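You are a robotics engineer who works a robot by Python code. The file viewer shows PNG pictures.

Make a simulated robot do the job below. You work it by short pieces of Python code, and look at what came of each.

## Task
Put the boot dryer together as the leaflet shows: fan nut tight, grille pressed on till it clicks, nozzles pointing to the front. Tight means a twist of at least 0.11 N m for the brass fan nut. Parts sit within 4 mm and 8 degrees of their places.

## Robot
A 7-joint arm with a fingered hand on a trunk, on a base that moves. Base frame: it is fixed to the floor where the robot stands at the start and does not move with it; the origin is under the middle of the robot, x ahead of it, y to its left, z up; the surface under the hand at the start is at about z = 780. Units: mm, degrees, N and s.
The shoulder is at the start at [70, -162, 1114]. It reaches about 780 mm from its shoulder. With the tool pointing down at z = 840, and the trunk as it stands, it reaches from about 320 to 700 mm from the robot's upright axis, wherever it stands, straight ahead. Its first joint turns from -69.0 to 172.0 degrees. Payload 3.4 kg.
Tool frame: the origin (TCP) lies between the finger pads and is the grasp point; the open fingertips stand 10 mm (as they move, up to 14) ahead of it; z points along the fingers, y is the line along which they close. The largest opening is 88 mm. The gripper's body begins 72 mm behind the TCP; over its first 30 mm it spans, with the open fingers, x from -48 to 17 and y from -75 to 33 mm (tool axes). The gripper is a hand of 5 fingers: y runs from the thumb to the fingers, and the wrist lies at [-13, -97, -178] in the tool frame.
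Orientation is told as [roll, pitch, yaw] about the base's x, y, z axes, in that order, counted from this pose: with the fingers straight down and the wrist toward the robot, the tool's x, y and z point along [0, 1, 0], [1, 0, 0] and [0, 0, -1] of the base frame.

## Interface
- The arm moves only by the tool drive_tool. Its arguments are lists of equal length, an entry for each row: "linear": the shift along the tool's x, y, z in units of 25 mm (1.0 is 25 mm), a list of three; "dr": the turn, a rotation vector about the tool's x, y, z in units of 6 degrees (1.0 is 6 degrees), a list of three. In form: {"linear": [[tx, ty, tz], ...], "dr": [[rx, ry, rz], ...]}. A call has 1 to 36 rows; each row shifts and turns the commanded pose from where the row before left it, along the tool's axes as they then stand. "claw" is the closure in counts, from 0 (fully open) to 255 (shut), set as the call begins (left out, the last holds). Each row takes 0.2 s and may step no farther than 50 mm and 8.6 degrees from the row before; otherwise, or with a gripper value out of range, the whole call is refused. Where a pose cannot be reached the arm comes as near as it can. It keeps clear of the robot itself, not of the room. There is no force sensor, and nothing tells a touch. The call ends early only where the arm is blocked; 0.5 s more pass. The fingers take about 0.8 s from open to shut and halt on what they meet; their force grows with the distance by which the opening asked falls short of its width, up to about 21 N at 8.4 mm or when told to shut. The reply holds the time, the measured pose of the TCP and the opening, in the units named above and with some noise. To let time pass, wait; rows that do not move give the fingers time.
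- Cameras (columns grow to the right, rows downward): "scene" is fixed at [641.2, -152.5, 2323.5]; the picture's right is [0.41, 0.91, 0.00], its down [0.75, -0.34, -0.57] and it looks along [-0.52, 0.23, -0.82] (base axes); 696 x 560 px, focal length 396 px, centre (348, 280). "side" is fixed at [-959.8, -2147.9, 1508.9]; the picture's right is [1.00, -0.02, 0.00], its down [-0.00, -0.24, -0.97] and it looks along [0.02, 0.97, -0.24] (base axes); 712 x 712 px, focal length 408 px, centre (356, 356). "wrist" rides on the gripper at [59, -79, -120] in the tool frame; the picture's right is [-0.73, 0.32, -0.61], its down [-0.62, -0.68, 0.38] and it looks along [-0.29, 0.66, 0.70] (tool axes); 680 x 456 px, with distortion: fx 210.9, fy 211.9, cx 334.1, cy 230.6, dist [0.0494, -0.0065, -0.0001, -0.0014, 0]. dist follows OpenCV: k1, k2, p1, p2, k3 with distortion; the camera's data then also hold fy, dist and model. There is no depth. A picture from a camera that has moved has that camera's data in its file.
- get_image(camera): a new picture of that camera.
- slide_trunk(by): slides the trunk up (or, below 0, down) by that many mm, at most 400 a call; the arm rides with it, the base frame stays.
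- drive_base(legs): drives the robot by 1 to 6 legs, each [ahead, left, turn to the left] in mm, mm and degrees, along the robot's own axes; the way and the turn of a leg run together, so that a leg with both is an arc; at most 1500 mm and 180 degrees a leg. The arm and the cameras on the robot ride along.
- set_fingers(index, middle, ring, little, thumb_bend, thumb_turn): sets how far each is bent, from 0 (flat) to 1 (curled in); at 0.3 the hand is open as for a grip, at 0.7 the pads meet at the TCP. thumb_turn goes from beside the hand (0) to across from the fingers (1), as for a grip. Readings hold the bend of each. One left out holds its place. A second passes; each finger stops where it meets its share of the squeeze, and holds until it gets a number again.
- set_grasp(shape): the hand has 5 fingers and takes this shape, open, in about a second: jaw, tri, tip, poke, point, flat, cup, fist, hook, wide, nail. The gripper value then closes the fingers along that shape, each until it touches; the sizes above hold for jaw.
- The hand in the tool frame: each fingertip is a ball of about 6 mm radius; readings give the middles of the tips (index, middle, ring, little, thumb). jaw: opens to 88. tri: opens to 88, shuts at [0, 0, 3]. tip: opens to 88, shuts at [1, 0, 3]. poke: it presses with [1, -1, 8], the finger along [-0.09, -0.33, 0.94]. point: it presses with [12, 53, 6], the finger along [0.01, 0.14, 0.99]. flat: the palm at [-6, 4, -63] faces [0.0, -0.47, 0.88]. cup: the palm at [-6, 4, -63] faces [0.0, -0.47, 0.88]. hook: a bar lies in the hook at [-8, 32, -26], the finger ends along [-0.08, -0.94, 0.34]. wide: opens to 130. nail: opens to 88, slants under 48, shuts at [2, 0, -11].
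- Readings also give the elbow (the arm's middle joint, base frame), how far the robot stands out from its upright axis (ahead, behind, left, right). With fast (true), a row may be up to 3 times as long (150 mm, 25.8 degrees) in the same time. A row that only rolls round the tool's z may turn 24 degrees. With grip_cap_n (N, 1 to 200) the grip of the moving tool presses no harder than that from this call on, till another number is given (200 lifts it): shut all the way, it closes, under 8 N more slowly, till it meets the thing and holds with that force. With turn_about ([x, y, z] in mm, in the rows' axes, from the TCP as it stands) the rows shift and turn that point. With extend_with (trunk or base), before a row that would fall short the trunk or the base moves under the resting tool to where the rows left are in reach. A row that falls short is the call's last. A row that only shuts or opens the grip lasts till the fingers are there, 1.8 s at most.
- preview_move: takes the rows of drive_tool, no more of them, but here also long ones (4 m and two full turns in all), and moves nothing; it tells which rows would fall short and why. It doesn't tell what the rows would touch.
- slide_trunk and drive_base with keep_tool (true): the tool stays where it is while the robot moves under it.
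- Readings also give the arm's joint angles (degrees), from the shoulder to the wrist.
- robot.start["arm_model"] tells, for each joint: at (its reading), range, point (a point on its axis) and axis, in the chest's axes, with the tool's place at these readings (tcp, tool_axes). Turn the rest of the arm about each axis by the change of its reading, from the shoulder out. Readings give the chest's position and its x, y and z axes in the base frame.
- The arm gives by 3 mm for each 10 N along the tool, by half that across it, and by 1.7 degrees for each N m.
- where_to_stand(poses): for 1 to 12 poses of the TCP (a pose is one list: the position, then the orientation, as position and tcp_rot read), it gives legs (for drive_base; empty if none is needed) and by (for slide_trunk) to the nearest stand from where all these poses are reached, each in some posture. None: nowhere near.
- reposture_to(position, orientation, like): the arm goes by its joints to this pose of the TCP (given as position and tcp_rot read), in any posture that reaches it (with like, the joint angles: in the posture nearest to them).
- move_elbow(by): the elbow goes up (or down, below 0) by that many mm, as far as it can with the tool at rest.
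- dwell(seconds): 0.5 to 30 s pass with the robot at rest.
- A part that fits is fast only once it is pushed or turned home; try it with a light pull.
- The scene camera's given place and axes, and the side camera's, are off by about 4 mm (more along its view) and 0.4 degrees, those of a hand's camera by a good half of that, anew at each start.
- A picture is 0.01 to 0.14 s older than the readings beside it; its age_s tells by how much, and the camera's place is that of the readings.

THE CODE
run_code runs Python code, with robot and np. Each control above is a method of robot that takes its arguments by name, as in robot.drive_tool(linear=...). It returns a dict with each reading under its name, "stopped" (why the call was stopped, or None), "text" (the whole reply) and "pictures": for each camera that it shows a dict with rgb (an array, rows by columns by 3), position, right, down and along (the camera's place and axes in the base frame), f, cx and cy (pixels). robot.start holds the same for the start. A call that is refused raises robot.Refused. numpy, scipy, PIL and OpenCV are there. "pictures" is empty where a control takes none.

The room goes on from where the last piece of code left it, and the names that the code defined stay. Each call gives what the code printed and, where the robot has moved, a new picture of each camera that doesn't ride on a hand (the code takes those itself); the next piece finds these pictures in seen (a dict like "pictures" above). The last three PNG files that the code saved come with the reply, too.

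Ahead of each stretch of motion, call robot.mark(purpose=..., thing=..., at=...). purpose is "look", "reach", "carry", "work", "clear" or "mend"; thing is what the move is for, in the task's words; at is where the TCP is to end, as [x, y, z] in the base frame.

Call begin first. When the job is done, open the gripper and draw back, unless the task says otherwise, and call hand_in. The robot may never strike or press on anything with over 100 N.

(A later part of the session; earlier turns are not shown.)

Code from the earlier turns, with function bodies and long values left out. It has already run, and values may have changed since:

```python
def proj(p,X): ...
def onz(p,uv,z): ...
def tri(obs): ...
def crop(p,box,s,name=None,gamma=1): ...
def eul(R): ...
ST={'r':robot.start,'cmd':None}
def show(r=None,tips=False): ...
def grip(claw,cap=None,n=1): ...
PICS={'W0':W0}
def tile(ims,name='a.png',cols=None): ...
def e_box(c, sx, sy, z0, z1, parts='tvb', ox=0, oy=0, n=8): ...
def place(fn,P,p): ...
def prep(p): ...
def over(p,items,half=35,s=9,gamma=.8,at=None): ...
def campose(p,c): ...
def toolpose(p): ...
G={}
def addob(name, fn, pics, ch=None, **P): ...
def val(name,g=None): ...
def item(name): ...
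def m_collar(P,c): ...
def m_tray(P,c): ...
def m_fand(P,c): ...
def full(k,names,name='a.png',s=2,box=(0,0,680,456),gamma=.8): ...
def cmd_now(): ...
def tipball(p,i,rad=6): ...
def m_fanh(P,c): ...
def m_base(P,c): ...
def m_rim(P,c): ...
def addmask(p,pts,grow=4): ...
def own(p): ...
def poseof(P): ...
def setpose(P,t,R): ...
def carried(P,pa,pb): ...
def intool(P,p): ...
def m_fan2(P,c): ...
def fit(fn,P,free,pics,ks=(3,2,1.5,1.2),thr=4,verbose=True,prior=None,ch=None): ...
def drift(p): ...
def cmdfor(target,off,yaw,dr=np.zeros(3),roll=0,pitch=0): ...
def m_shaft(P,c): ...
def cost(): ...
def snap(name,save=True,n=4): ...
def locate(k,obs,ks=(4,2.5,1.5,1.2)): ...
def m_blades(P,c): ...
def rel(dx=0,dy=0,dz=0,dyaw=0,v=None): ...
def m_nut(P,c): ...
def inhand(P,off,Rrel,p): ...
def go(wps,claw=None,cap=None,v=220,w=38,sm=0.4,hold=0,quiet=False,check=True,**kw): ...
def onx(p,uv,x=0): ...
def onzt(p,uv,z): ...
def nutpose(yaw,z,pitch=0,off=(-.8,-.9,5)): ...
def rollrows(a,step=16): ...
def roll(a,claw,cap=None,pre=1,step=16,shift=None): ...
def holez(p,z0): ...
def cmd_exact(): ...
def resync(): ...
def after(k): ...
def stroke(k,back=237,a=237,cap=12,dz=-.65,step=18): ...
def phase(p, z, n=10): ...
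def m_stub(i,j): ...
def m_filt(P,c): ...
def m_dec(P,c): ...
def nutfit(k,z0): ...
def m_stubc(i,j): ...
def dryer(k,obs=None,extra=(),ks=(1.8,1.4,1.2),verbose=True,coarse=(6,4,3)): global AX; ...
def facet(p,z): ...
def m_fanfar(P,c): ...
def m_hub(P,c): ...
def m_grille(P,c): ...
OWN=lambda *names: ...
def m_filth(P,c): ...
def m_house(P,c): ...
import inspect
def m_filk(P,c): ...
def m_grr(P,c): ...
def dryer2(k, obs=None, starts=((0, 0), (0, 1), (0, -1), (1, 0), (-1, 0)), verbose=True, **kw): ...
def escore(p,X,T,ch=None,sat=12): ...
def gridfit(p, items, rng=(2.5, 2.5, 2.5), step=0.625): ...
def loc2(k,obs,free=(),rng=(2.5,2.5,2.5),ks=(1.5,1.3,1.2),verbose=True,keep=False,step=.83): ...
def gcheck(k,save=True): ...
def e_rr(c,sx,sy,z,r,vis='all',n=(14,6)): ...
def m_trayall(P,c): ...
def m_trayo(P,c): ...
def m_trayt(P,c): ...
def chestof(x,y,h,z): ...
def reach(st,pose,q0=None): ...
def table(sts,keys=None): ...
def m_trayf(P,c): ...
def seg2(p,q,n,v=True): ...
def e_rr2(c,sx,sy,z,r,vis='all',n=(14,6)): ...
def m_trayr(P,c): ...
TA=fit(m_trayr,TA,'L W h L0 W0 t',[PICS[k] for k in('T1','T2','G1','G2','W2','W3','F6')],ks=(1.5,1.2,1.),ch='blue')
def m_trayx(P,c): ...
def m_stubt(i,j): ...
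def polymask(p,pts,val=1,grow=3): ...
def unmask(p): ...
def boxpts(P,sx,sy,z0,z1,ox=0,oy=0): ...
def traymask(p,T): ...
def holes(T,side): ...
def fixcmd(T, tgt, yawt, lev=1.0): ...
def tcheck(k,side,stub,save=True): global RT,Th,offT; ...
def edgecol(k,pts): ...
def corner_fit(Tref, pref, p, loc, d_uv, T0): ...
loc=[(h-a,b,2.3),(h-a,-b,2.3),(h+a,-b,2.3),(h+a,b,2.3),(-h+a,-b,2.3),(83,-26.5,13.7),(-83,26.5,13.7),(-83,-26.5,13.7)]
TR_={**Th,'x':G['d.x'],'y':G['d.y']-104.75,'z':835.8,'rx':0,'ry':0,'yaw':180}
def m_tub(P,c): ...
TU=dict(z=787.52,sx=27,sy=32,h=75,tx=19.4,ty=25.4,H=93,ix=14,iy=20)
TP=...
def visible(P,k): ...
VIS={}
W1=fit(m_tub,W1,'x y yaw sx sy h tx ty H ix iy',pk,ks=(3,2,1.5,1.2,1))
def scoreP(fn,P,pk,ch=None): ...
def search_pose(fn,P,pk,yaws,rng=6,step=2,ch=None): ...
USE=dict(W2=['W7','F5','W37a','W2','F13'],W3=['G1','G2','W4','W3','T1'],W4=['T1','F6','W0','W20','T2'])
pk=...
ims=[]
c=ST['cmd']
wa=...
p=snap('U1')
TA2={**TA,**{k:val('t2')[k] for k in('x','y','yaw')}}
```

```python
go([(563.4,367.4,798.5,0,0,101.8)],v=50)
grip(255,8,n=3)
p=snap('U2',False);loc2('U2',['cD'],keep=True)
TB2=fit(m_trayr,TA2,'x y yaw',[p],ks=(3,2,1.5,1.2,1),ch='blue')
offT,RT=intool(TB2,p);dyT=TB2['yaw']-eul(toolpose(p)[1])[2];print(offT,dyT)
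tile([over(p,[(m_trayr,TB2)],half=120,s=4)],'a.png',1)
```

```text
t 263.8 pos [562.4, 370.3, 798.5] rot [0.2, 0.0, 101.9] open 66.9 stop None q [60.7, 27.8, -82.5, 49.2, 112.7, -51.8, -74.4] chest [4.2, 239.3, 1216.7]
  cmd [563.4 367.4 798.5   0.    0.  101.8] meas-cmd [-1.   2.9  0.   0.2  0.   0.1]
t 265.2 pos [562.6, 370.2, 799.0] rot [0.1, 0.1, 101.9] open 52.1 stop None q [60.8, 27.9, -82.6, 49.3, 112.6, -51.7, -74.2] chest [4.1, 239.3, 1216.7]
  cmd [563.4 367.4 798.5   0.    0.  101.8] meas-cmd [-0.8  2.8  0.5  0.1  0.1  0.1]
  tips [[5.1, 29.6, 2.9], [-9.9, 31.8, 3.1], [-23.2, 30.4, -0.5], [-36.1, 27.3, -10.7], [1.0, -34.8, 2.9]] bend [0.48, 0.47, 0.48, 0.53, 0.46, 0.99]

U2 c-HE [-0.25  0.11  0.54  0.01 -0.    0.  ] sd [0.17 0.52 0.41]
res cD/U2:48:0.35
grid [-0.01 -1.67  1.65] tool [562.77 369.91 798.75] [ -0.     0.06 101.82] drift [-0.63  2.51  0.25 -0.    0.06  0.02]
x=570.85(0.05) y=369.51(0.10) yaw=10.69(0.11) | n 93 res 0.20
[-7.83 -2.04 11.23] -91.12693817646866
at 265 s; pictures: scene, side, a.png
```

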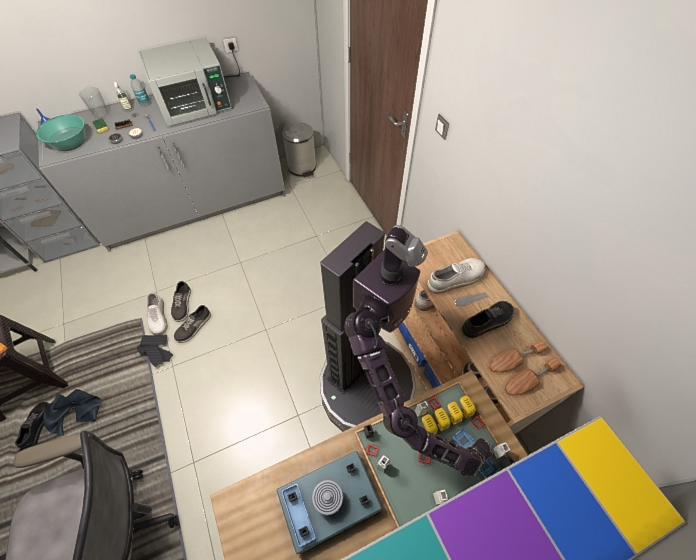

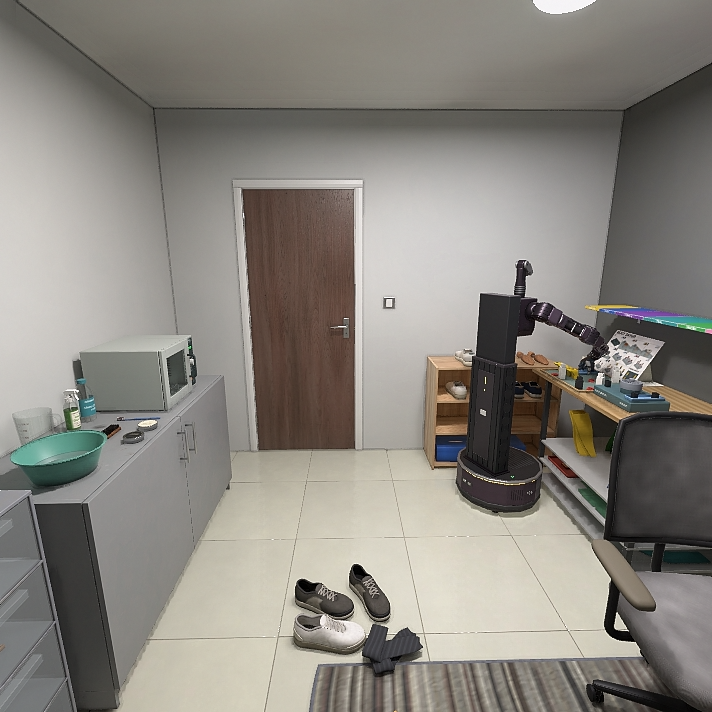

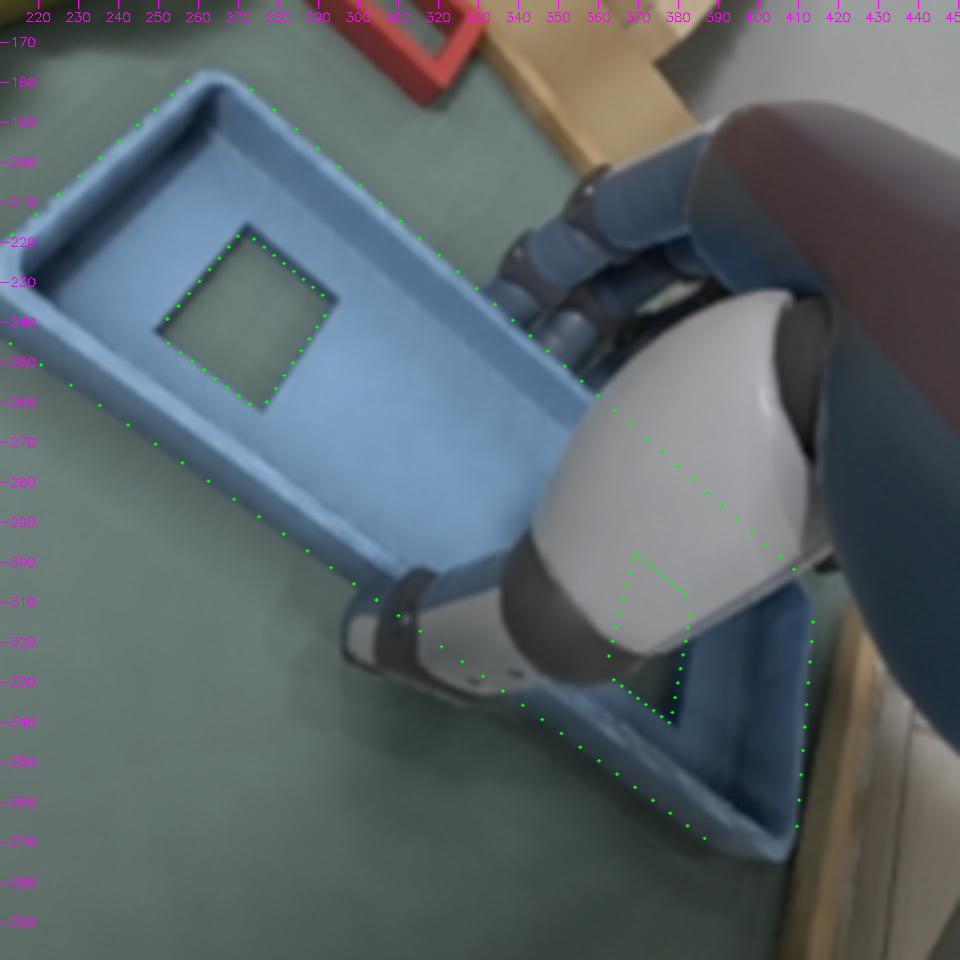

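```python
yw=-dyT
tg=cmdfor([G['d.x'],G['d.y']+104.75,868.8+4],offT,yw,np.array([0.3,0.6,0]));print(tg)
robot.mark(purpose='carry',thing='blue tray',at=[float(tg[0]),float(tg[1]),847])
wb=[(563.4,367.4,850,0,0,101.8,110),(555,330,915,0,0,100),(tg[0]+3,tg[1]+25,912,0,0,yw),tuple(tg)+(60,)]
go(wb,w=41);show(tips=True)
p=snap('U3');Th=inhand(TB2,offT,RT,p);traymask(p,Th);loc2('U3',['grD','base','stFL']);Th=inhand(TB2,offT,RT,p);print(holes(Th,1))
ims=[]
for box in [(195,165,315,275),(335,290,435,390)]:
    for k in ['U2','U3']:
        ims.append(np.array(crop(PICS[k],box,6,gamma=.6)))
tile(ims,'a.png',2)
full('U3',['grD','base','stFL',(m_trayr,Th)],'b.png')
```

```text
[483.99 -58.97 884.03   0.     0.    91.13]
t 269.3 pos [484.4, -59.0, 883.4] rot [0.0, 0.0, 91.4] open 51.7 stop None q [52.9, 91.7, -88.5, 77.4, 143.7, -59.8, -108.1] chest [3.8, 237.2, 1216.6]
  cmd [483.99 -58.97 884.03   0.     0.    91.13] meas-cmd [ 0.41 -0.03 -0.63  0.    0.    0.27]
t 269.3 pos [484.4, -59.0, 883.4] rot [0.0, 0.0, 91.4] open 51.7 stop None q [52.9, 91.7, -88.5, 77.4, 143.7, -59.8, -108.1] chest [3.8, 237.2, 1216.6]
  cmd [483.99 -58.97 884.03   0.     0.    91.13] meas-cmd [ 0.41 -0.03 -0.63  0.    0.    0.27]
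  tips [[4.8, 30.2, 4.3], [-8.8, 29.8, 3.0], [-23.2, 30.4, -0.5], [-36.1, 27.3, -10.7], [-0.3, -34.0, 2.7]] bend [0.48, 0.48, 0.49, 0.53, 0.46, 1.0]

U3 c-HE [ 0.25  0.3  -0.03 -0.01 -0.    0.02] sd [0.12 0.11 0.27]
res grD/U3:25:0.21 base/U3:5:1.34 stFL/U3:49:0.41
grid [-0.01 -0.01 -0.01] tool [483.82 -57.83 883.37] [ 0.   -0.04 91.29] drift [-0.16  1.14 -0.66  0.   -0.04  0.17]
[array([ -0.46,   0.42, 872.14]), array([ -0.46,   0.73, 872.13])]
at 269 s; pictures: scene, side, w.png, a.png, b.png
```

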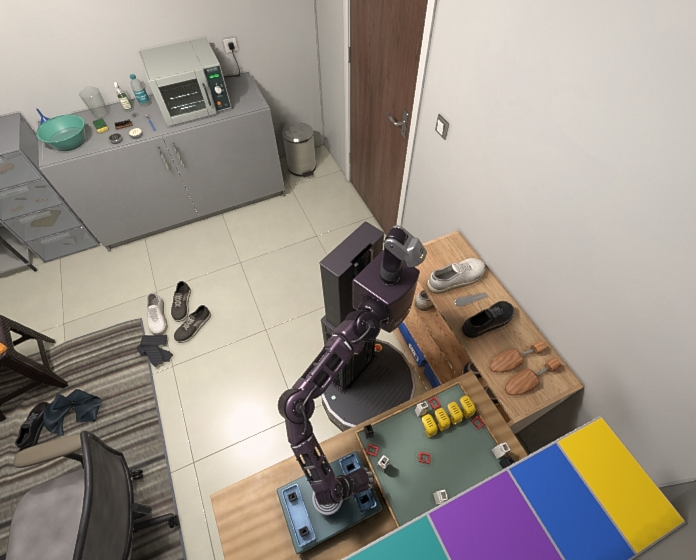

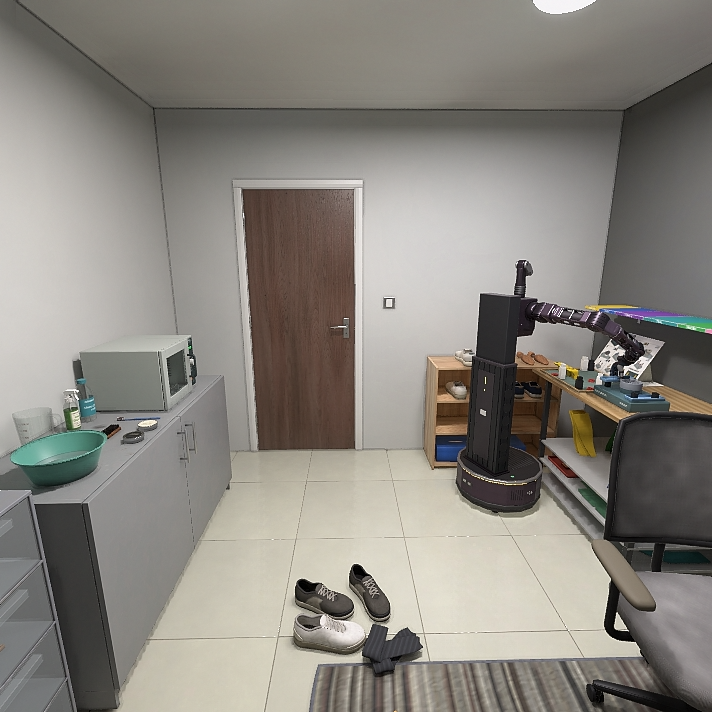

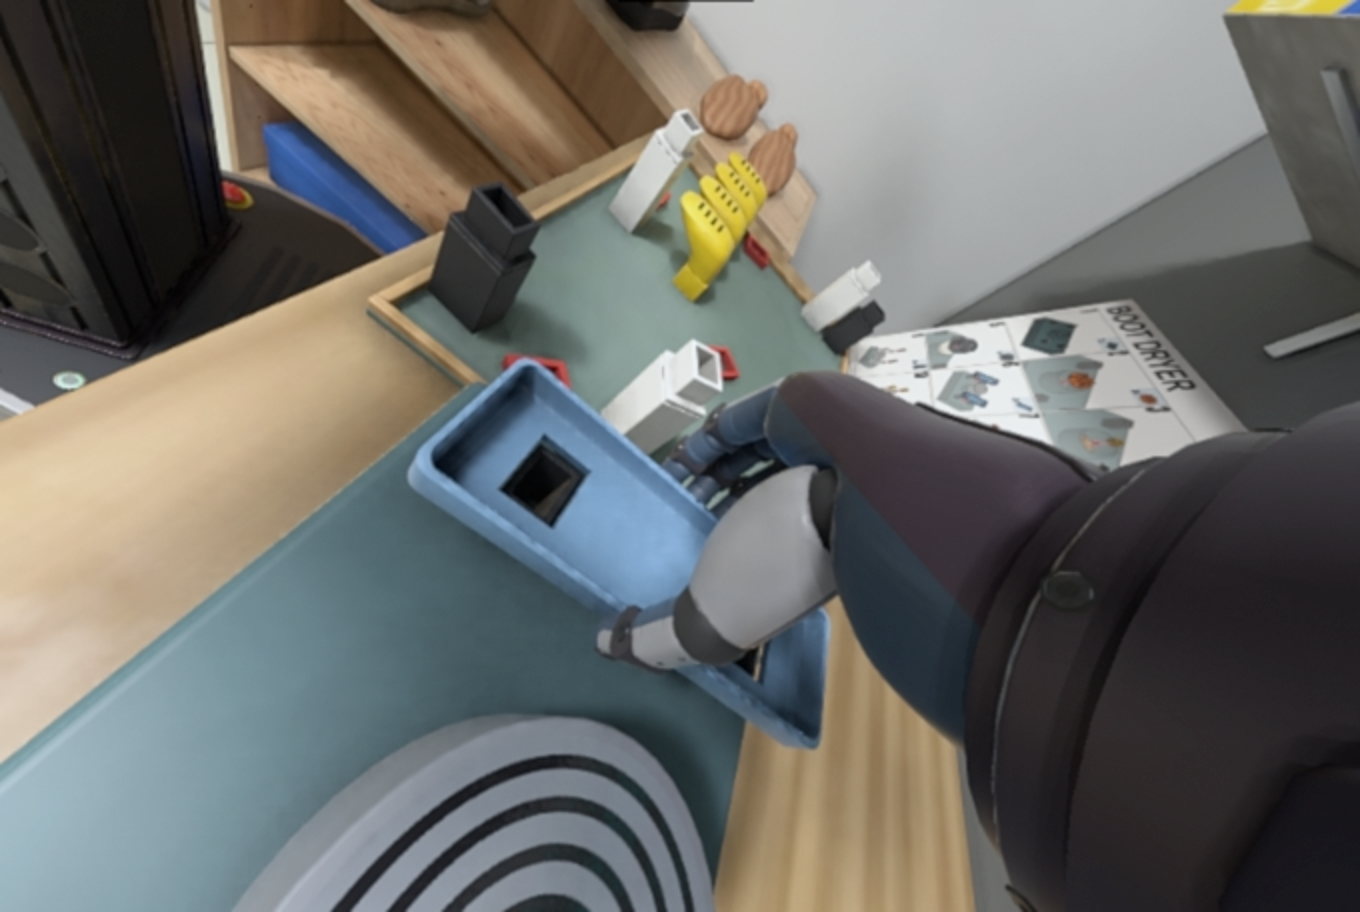

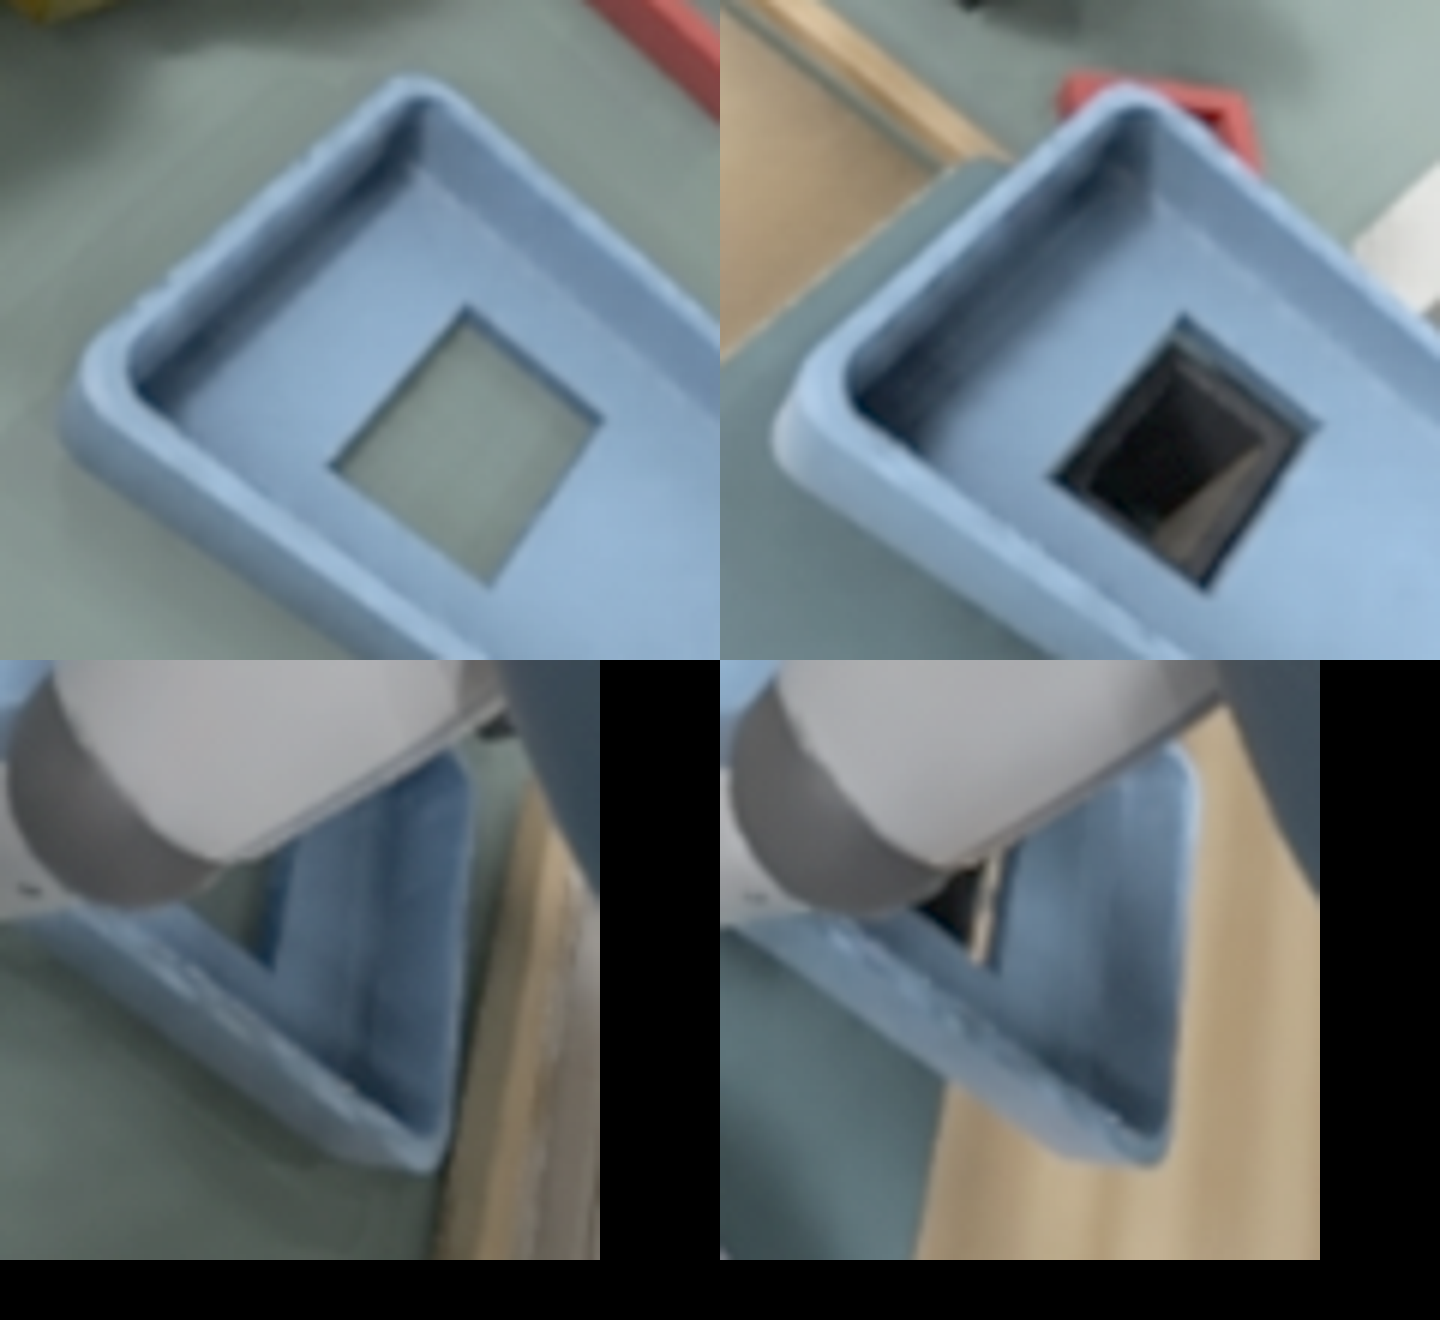

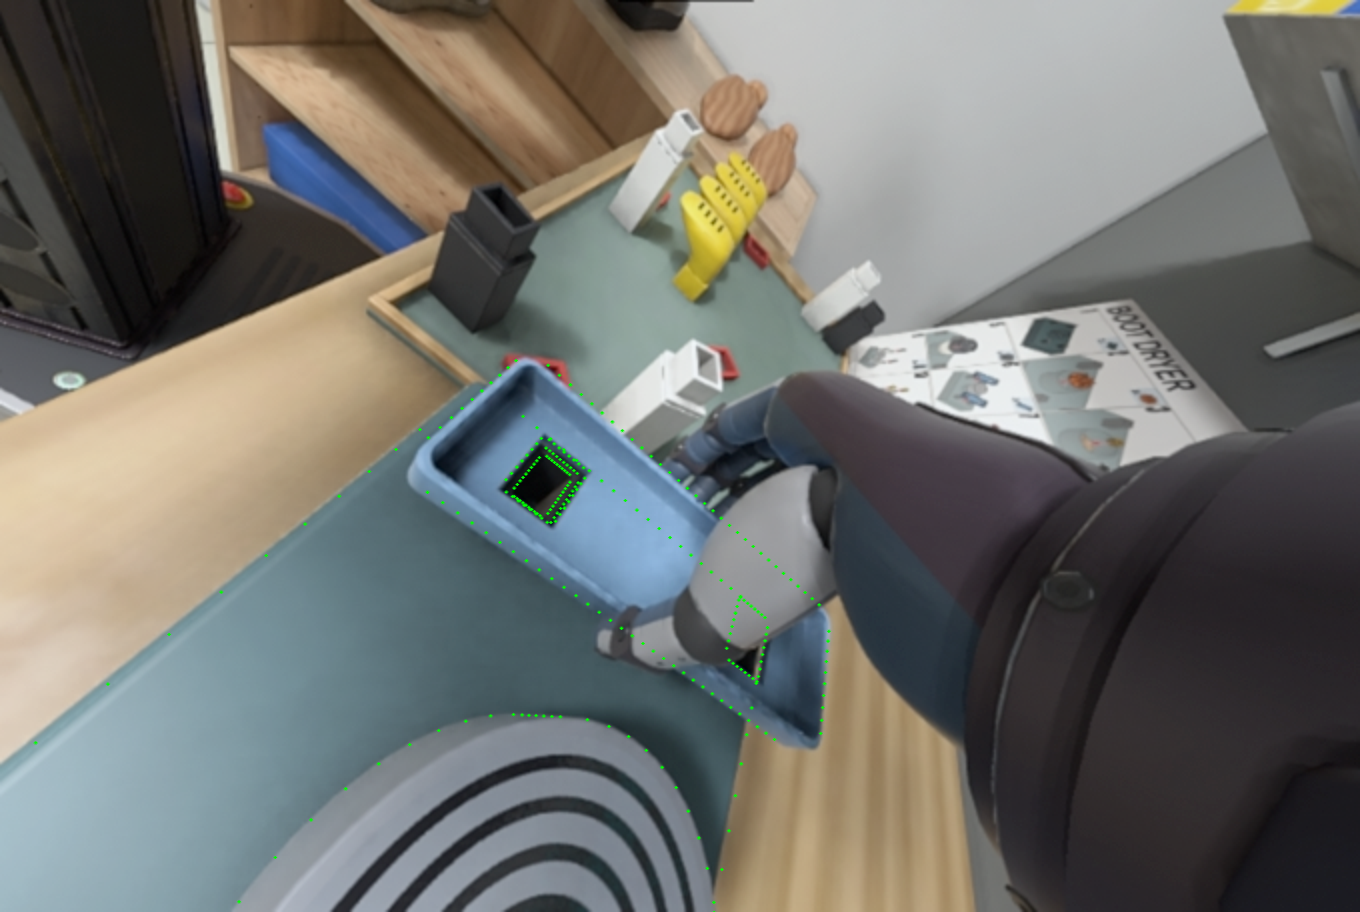

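```python
d=np.array([(463-465,310-302),(323-325,477-466),(488-489,596-589),(605-608,424-419),(277-273,973-973),(435-431,1167-1172),(408-409,80-71),(81-80,372-364)])/6
Tc=corner_fit(TB2,PICS['U2'],PICS['U3'],loc,d,Th)
print(holes(Tc,1),Tc['rx'],Tc['ry'],Tc['yaw'])
p=PICS['U3']
tile([over(p,[item('stFL')],half=30,s=14,gamma=.45),over(p,[item('stRL'),(m_tray,Tc)],half=30,s=14,gamma=.45)],'a.png',2)
```

```text
res [-0.1 -0.1  0.3 -0.5  0.3 -0.1  0.1  0.2 -0.2 -0.1  0.1  0.3 -0.5 -0.   0.   0.3] sd [0.08 0.22 0.25 0.43 0.29 0.15]
[array([ -0.01,  -0.03, 871.51]), array([ -0.  ,   0.96, 871.82])] -0.6515890414660112 -0.17782065850355033 0.5431716097967813
at 269 s; pictures: a.png
```

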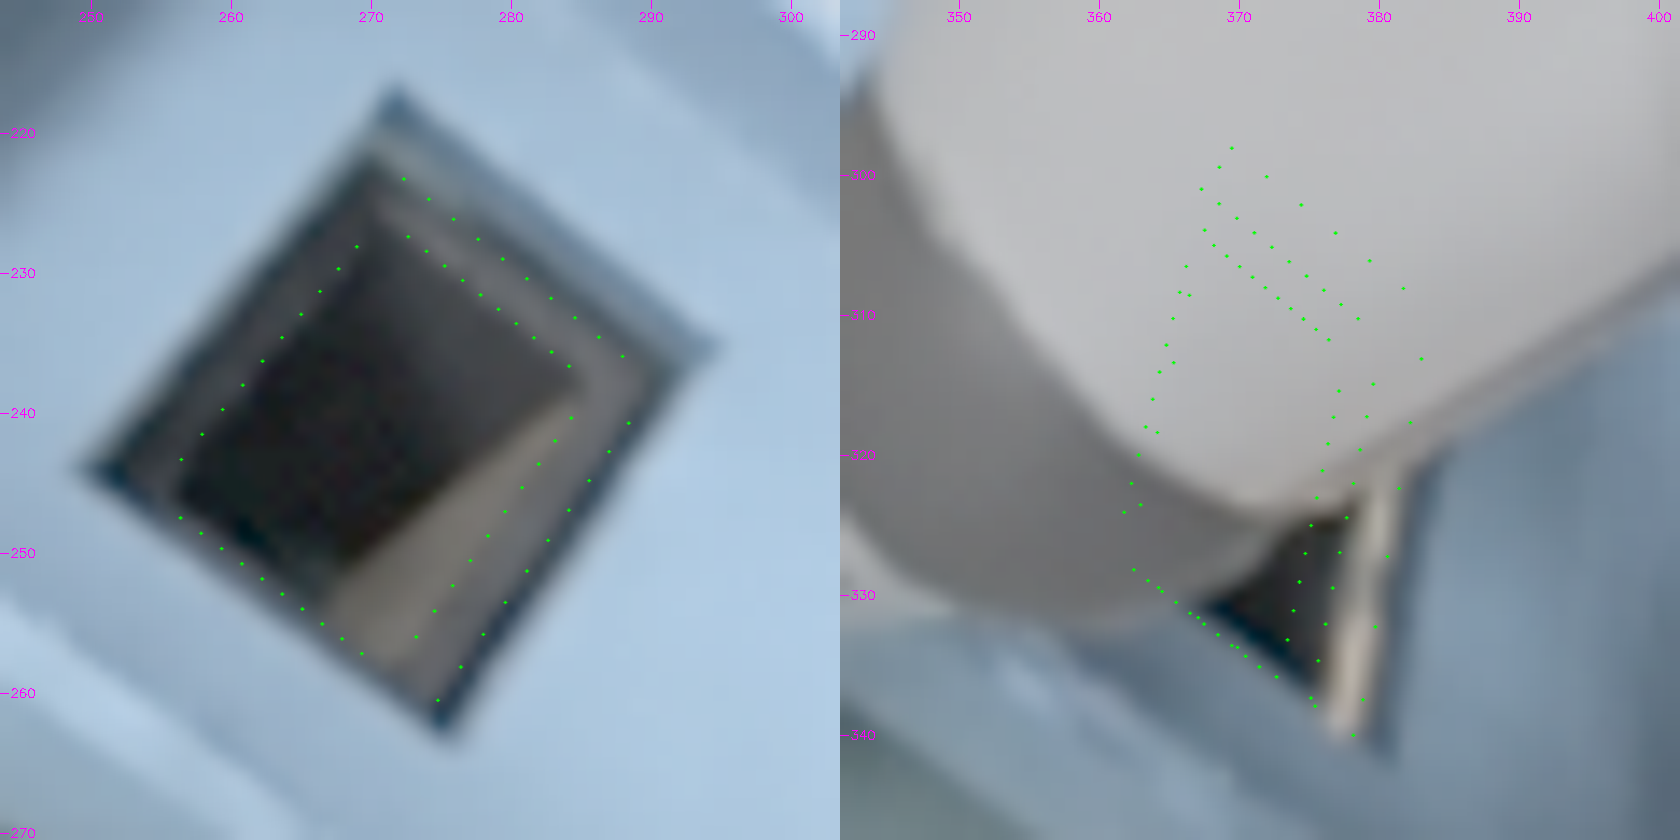

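```python
offT,RT=intool(Tc,p);Th=Tc
go([rel(0,-0.55,-1,-0.5),rel(0,-0.55,-10,-0.5)],v=14,w=4)
p=snap('U4',False);Th=inhand(Th,offT,RT,p);traymask(p,Th);loc2('U4',['grD','base','stFL']);Th=inhand(Th,offT,RT,p);print(holes(Th,1))
ims=[]
for box in [(195,165,315,275),(335,290,435,390)]:
    for k in ['U3','U4']:
        ims.append(np.array(crop(PICS[k],box,5,gamma=.6)))
tile(ims,'a.png',2)
```

```text
t 270.7 pos [483.8, -58.1, 875.1] rot [0.2, 0.0, 91.0] open 51.1 stop None q [52.0, 90.8, -89.3, 75.9, 145.3, -59.1, -109.7] chest [3.6, 237.7, 1216.6]
  cmd [483.99 -59.52 874.03   0.     0.    90.63] meas-cmd [-0.19  1.42  1.07  0.2   0.    0.37]

U4 c-HE [ 0.12 -0.95  1.01 -0.01 -0.01  0.01] sd [0.12 0.11 0.28]
res grD/U4:25:0.20 base/U4:5:1.14 stFL/U4:26:0.17
grid [-0.01  0.82  0.82] tool [483.85 -59.26 874.52] [ 0.09 -0.1  90.87] drift [-0.14  0.26  0.49  0.09 -0.1   0.25]
[array([ -0.02,  -1.13, 862.73]), array([ -0.01,  -0.91, 862.87])]
at 271 s; pictures: scene, side, a.png
```

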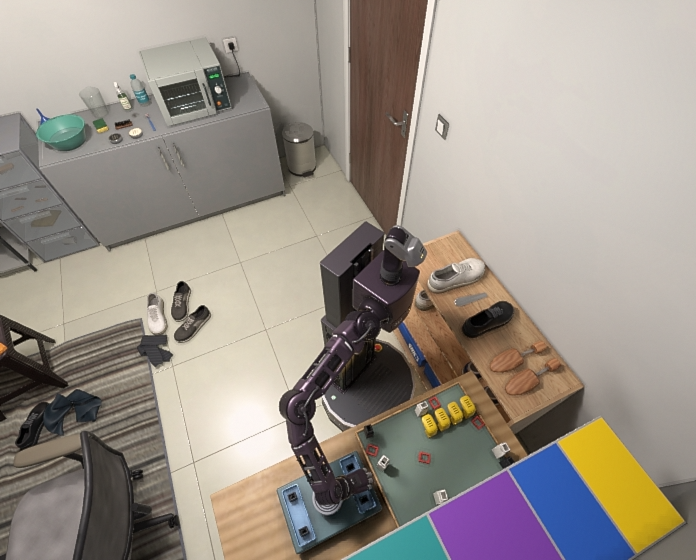

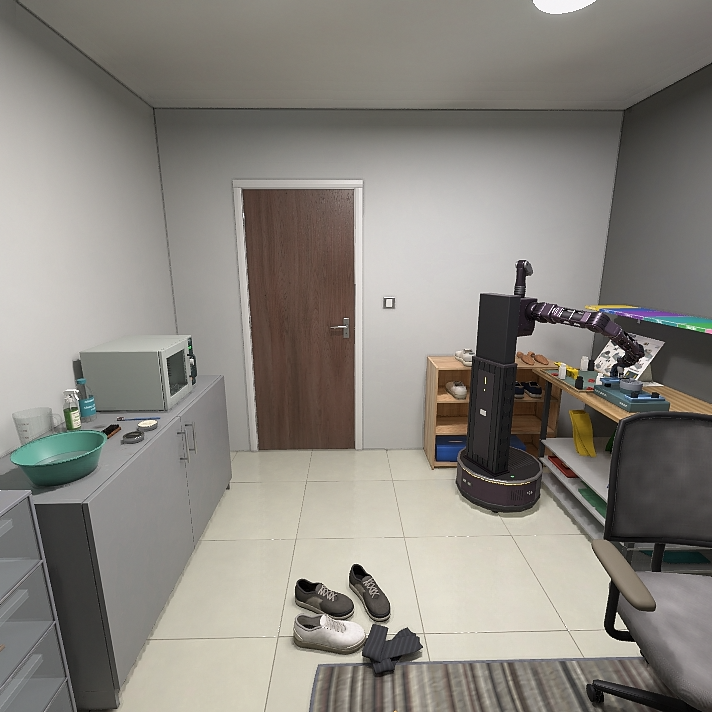

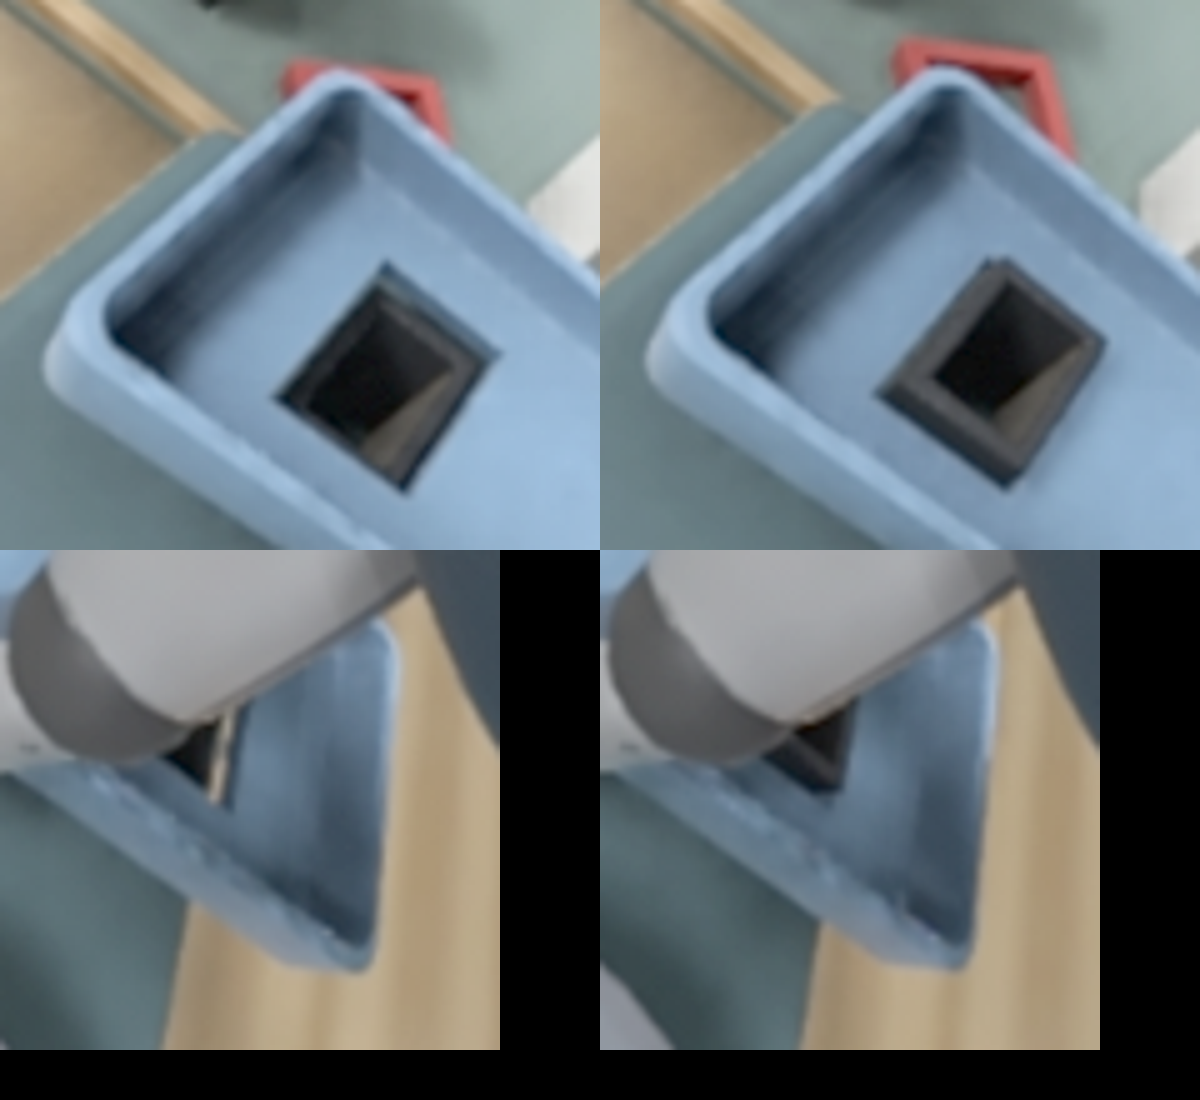

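```python
go([rel(0,0.7,-26.8)],v=40)
robot.mark(purpose='clear',thing='blue tray',at=[484,-59,915])
grip(72,n=1)
p=snap('U5',False);TL_={**Th,'x':G['d.x'],'y':G['d.y']+104.75,'z':835.8,'rx':0,'ry':0,'yaw':0}
traymask(p,TL_);loc2('U5',['grD','base','stFL']);unmask(p)
Q=fit(m_trayr,TL_,'x y z yaw rx ry',[p],ks=(3,2,1.5,1.2,1),prior=dict(x=.2,y=.2,z=.2));print(holes(Q,1))
full('U5',['grD','base','sFL',(m_trayr,TL_)],'a.png')
for c in['cA','cB','cC','cD']: print(c,{k:round(float(v),2) for k,v in val(c).items()})
```

```text
t 272.3 pos [484.1, -58.1, 848.9] rot [0.2, 0.0, 91.0] open 51.2 stop None q [49.4, 87.5, -90.9, 72.4, 148.6, -57.0, -113.9] chest [3.6, 237.2, 1216.6]
  cmd [483.99 -58.82 847.23   0.     0.    90.63] meas-cmd [0.11 0.72 1.67 0.2  0.   0.37]
t 273.3 pos [484.1, -57.9, 848.8] rot [0.2, 0.0, 91.0] open 64.1 stop None q [49.4, 87.5, -90.9, 72.4, 148.5, -57.0, -113.8] chest [3.7, 237.2, 1216.6]
  cmd [483.99 -58.82 847.23   0.     0.    90.63] meas-cmd [0.11 0.92 1.57 0.2  0.   0.37]
  tips [[4.8, 36.8, 2.9], [-8.7, 37.0, 2.6], [-22.6, 37.7, 0.3], [-34.4, 36.0, -9.9], [-0.2, -39.3, 1.7]] bend [0.42, 0.41, 0.41, 0.44, 0.41, 0.99]

U5 c-HE [-0.14 -0.32  1.07 -0.04 -0.01  0.03] sd [0.11 0.09 0.19]
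res grD/U5:21:0.28 base/U5:9:0.19 stFL/U5:10:0.34
grid [-0.01 -0.01  1.65] tool [484.54 -58.51 847.75] [ 0.12 -0.11 90.82] drift [ 0.55  0.31  0.52  0.12 -0.11  0.2 ]
x=492.57(0.10) y=-59.74(0.28) z=834.84(0.38) yaw=-0.68(0.19) rx=0.76(0.51) ry=-1.16(0.33) | n 86 res 0.28
[array([  0.43,   1.12, 833.8 ]), array([  0.41,  -0.11, 835.88])]
cA {'x': 411.0, 'y': 38.28, 'z': 787.52, 'yaw': -43.62, 'sx': 30.89, 'sy': 37.4, 'h': 8.49, 'ix': 21.78, 'iy': 27.36}
cB {'x': 510.77, 'y': 198.17, 'z': 787.52, 'yaw': -37.03, 'sx': 30.89, 'sy': 37.4, 'h': 8.49, 'ix': 21.78, 'iy': 27.36}
cC {'x': 357.0, 'y': 333.52, 'z': 787.52, 'yaw': 92.12, 'sx': 30.89, 'sy': 37.4, 'h': 8.49, 'ix': 21.78, 'iy': 27.36}
cD {'x': 488.02, 'y': 442.51, 'z': 787.52, 'yaw': 101.92, 'sx': 30.89, 'sy': 37.4, 'h': 8.49, 'ix': 21.78, 'iy': 27.36}
at 273 s; pictures: scene, side, a.png
```

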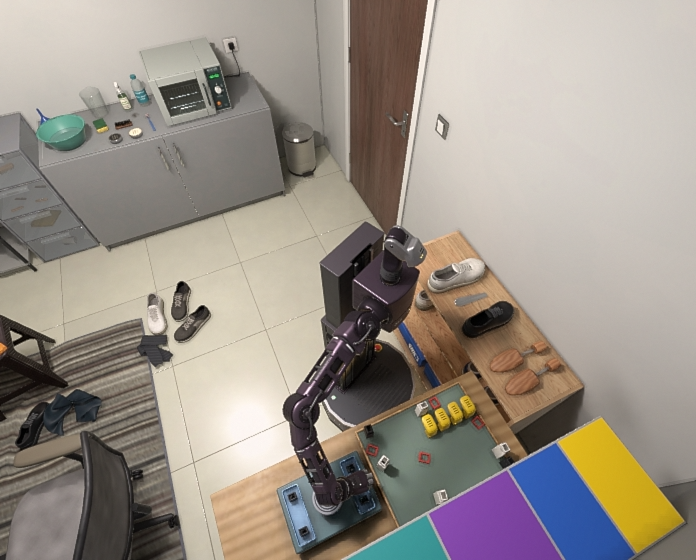

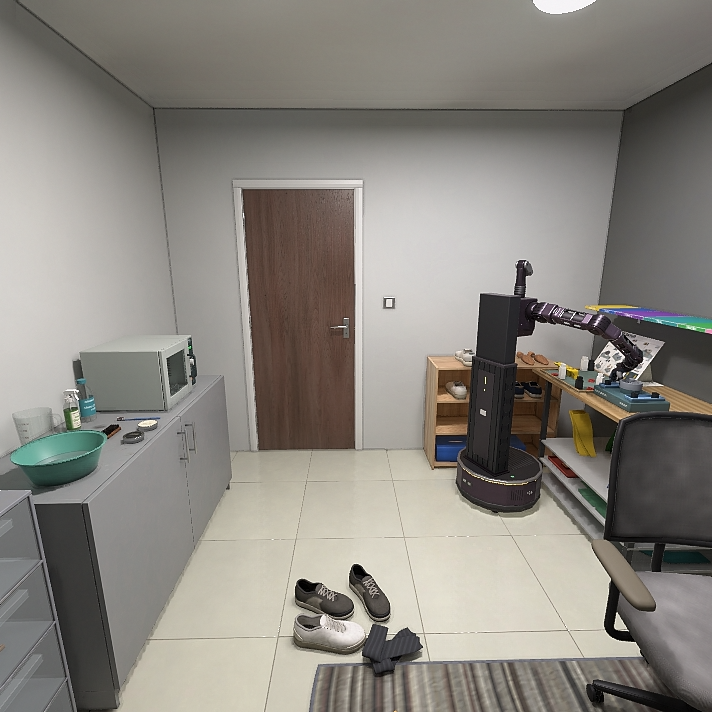

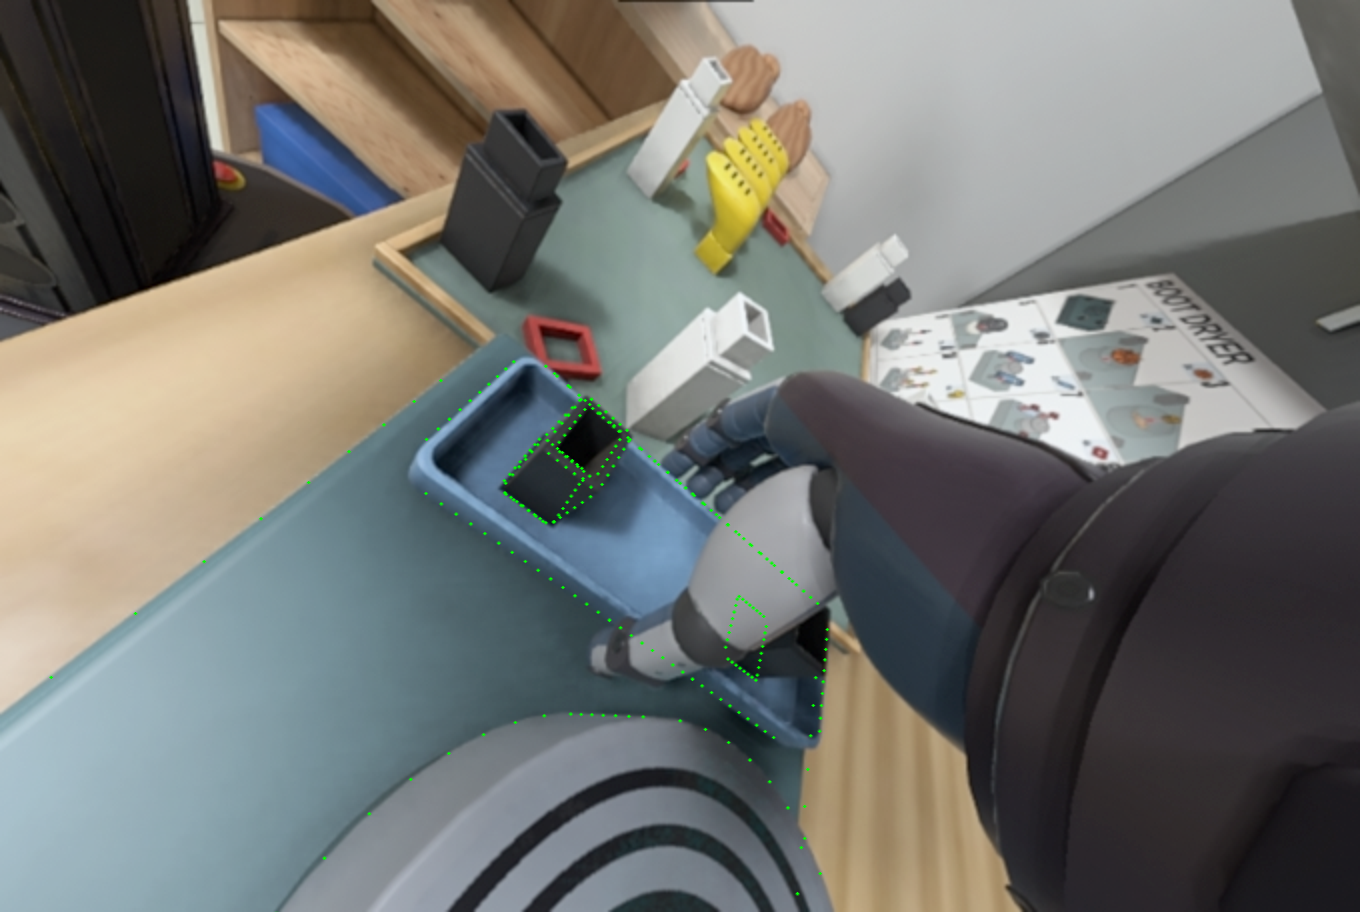

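```python
TRAYL=dict(TL_)
for k,p in PICS.items():
    if isinstance(p,dict) and 'r' in p and p['r'].get('shape') in('nail','tip'):
        r=p['r'];print(k,r['shape'],r['opening'],r['position'],r['tcp_rot'],r['fingertips'],r['bend'])
print([k for k in PICS])
print(robot.start.keys())
```

```text
W8 tip 29.1 [494.6, -83.7, 869.9] [0.1, -0.1, -10.3] [[-0.1, 20.6, 2.4], [-8.0, -2.7, -40.5], [-20.8, -5.9, -46.1], [-31.5, -6.9, -52.1], [0.2, -21.2, 2.6]] [0.56, 0.93, 0.95, 0.97, 0.58, 1.0]
W9 tip 29.1 [496.5, -83.4, 850.7] [0.1, -0.1, -10.3] [[-0.1, 20.6, 2.4], [-8.0, -2.7, -40.5], [-20.8, -5.9, -46.1], [-31.5, -6.9, -52.1], [0.2, -21.2, 2.6]] [0.56, 0.93, 0.95, 0.97, 0.58, 1.0]
W10 tip 11.1 [495.8, -82.6, 852.3] [0.2, -0.1, -10.3] [[0.1, 16.1, 4.0], [-8.0, -2.7, -40.5], [-20.8, -5.9, -46.1], [-31.5, -6.9, -52.1], [0.1, -12.6, 3.1]] [0.6, 0.93, 0.95, 0.97, 0.66, 1.0]
W11 tip 3.3 [492.8, -161.5, 888.5] [0.1, -0.1, -10.3] [[-0.3, 13.6, 3.9], [-6.8, -2.5, -50.0], [-20.8, -5.1, -53.6], [-31.1, -5.0, -58.5], [-0.7, -10.4, 3.9]] [0.61, 1.0, 1.0, 1.0, 0.69, 1.0]
W12 tip 3.0 [495.5, -163.3, 872.3] [0.1, 0.0, -10.3] [[0.8, 12.0, 4.0], [-6.8, -2.5, -50.0], [-21.0, -4.1, -55.1], [-31.1, -5.0, -58.5], [1.0, -10.4, 4.0]] [0.62, 1.0, 1.0, 1.0, 0.69, 1.0]
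W13 tip 2.3 [495.2, -163.4, 854.7] [0.2, -0.1, -10.3] [[0.3, 12.0, 3.6], [-6.8, -2.5, -50.0], [-21.0, -4.1, -55.1], [-31.1, -5.0, -58.5], [1.0, -10.4, 4.0]] [0.62, 1.0, 1.0, 1.0, 0.7, 1.0]
W14 tip 27.6 [488.3, -149.9, 934.7] [0.4, -0.1, 5.1] [[0.1, 19.0, 3.0], [-7.5, -3.6, -39.6], [-20.8, -6.2, -45.7], [-29.9, -7.9, -52.2], [1.0, -18.9, 2.2]] [0.58, 0.93, 0.95, 0.96, 0.57, 1.0]
W15 tip 36.7 [349.0, 385.6, 836.4] [-40.0, 0.0, 89.8] [[0.4, 24.3, 2.5], [-7.5, -3.6, -39.6], [-20.8, -6.2, -45.7], [-29.9, -7.9, -52.2], [-0.1, -25.2, 2.6]] [0.53, 0.93, 0.95, 0.96, 0.53, 1.0]
W16 tip 28.7 [361.5, 387.8, 795.2] [-39.8, -0.1, 89.9] [[0.1, 19.2, 4.3], [-7.0, -2.9, -40.4], [-20.8, -6.2, -45.7], [-30.8, -7.0, -52.1], [0.2, -22.0, 2.2]] [0.56, 0.93, 0.95, 0.96, 0.56, 1.0]
W17 tip 15.0 [358.9, 387.7, 795.9] [-40.0, -0.3, 89.9] [[0.2, 12.4, 4.1], [-6.6, -2.0, -48.1], [-20.2, -6.2, -53.4], [-31.0, -5.3, -58.4], [-0.1, -16.1, 2.1]] [0.63, 0.99, 1.0, 1.0, 0.61, 1.0]
W18 tip 13.6 [349.0, 388.6, 838.5] [-39.7, -0.1, 89.9] [[0.7, 12.6, 3.2], [-7.4, -2.8, -46.3], [-21.5, -4.0, -51.8], [-30.5, -6.6, -55.9], [1.5, -17.2, 2.3]] [0.63, 0.98, 0.99, 1.0, 0.6, 1.0]
W19 tip 13.2 [413.8, 149.1, 943.7] [-39.7, -0.2, 92.7] [[0.7, 12.6, 3.2], [-7.4, -3.1, -44.9], [-20.3, -5.1, -51.7], [-30.4, -6.3, -56.1], [-0.1, -16.9, 2.1]] [0.63, 0.97, 0.99, 1.0, 0.61, 1.0]
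W20 tip 11.4 [471.6, 142.9, 798.5] [-40.3, 0.1, 60.0] [[-0.7, 11.4, 4.3], [-7.4, -3.1, -44.9], [-21.1, -5.4, -51.6], [-31.0, -6.9, -57.1], [-0.1, -16.9, 2.1]] [0.62, 0.97, 0.99, 1.0, 0.61, 1.0]
W21 nail 34.1 [472.9, 140.9, 822.4] [-0.4, 0.1, 80.2] [[1.3, 23.2, -11.1], [-8.2, -3.0, -39.7], [-21.1, -5.9, -46.5], [-30.7, -7.2, -51.6], [0.5, -22.4, -12.4]] [0.64, 0.93, 0.95, 0.96, 0.44, 1.0]
F1 tip 21.6 [399.2, 163.3, 834.2] [0.0, -0.9, 29.9] [[1.3, 11.6, 2.2], [-7.8, -3.2, -40.4], [-20.9, -6.5, -46.7], [-31.7, -6.7, -53.3], [0.4, -14.9, 1.6]] [0.65, 0.93, 0.96, 0.97, 0.6, 1.0]
F2 tip 28.4 [399.3, 160.1, 810.8] [0.0, -0.8, 29.9] [[0.8, 19.3, 3.2], [-7.3, -3.1, -38.5], [-20.9, -6.5, -46.7], [-31.2, -6.8, -51.7], [-0.4, -21.0, 2.1]] [0.56, 0.93, 0.95, 0.96, 0.57, 1.0]
F3 tip 5.2 [400.8, 162.6, 810.8] [0.1, -1.3, 29.9] [[0.9, 8.9, 4.1], [-7.3, -3.0, -43.5], [-20.3, -5.4, -50.8], [-30.5, -7.0, -56.3], [0.2, -13.2, 3.1]] [0.65, 0.97, 0.99, 1.0, 0.65, 1.0]
F4 tip 5.1 [399.9, 161.5, 852.7] [0.0, -0.9, 29.9] [[0.9, 9.0, 4.3], [-7.0, -2.7, -46.3], [-20.7, -5.7, -52.0], [-30.3, -4.8, -57.0], [0.2, -13.2, 3.1]] [0.65, 0.98, 1.0, 1.0, 0.65, 1.0]
F5 tip 0.0 [495.1, -164.2, 899.2] [0.0, -0.9, 29.8] [[1.7, 2.0, 3.5], [-7.0, -2.7, -46.3], [-20.7, -5.7, -52.0], [-29.7, -6.2, -57.2], [0.0, -5.9, 3.1]] [0.7, 0.98, 1.0, 1.0, 0.7, 1.0]
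['W0', 'W1', 'W2', 'W3', 'W4', 'W5', 'W6', 'W7', 'W8', 'W9', 'W10', 'W11', 'W12', 'W13', 'W14', 'W15', 'W16', 'W17', 'W18', 'W19', 'W20', 'W21', 'W22', 'W23', 'W24', 'W25', 'W26', 'W27', 'W28', 'W29', 'W30', 'W31', 'W32', 'W33', 'W34a', 'W34', 'W35a', 'W35', 'W36a', 'W36', 'W37a', 'W38', 'W39', 'W40', 'W41', 'F1', 'F2', 'F3', 'F4', 'F5', 'F6', 'F7', 'F8', 'F9', 'F10', 'F11', 'F12', 'F13', 'G1', 'G2', 'G3', 'G4', 'G5', 'G6', 'G7', 'G8', 'G9', 'T1', 'T2', 'T3', 'T4', 'T5', 'T6', 'T7', 'T8', 'U1', 'U2', 'U3', 'U4', 'U5']
dict_keys(['stopped', 'text', 'time', 'position', 'tcp_rot', 'opening', 'shape', 'bend', 'fingertips', 'joint angles', 'elbow', 'trunk travel left (down, up)', 'robot x, y, heading', 'stands out', 'chest position', 'chest axes', 'pictures', 'arm_model'])
at 273 s; pictures: none, as the robot has not moved
```

```python
ims=[np.array(crop(PICS[k],(270,185,420,345),5,gamma=.6)) for k in['W21','W15','G1']]
tile(ims,'a.png',3)
ims=[np.array(crop(PICS['U5'],(170,40,400,240),5,gamma=.7))]
tile(ims,'b.png',1)
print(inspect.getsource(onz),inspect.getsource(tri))
```

```text
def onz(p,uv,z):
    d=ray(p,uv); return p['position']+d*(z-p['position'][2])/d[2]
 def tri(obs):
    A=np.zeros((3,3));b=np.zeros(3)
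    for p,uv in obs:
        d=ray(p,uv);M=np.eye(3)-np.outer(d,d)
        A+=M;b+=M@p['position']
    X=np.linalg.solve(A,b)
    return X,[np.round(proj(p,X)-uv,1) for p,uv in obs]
at 273 s; pictures: b.png
```

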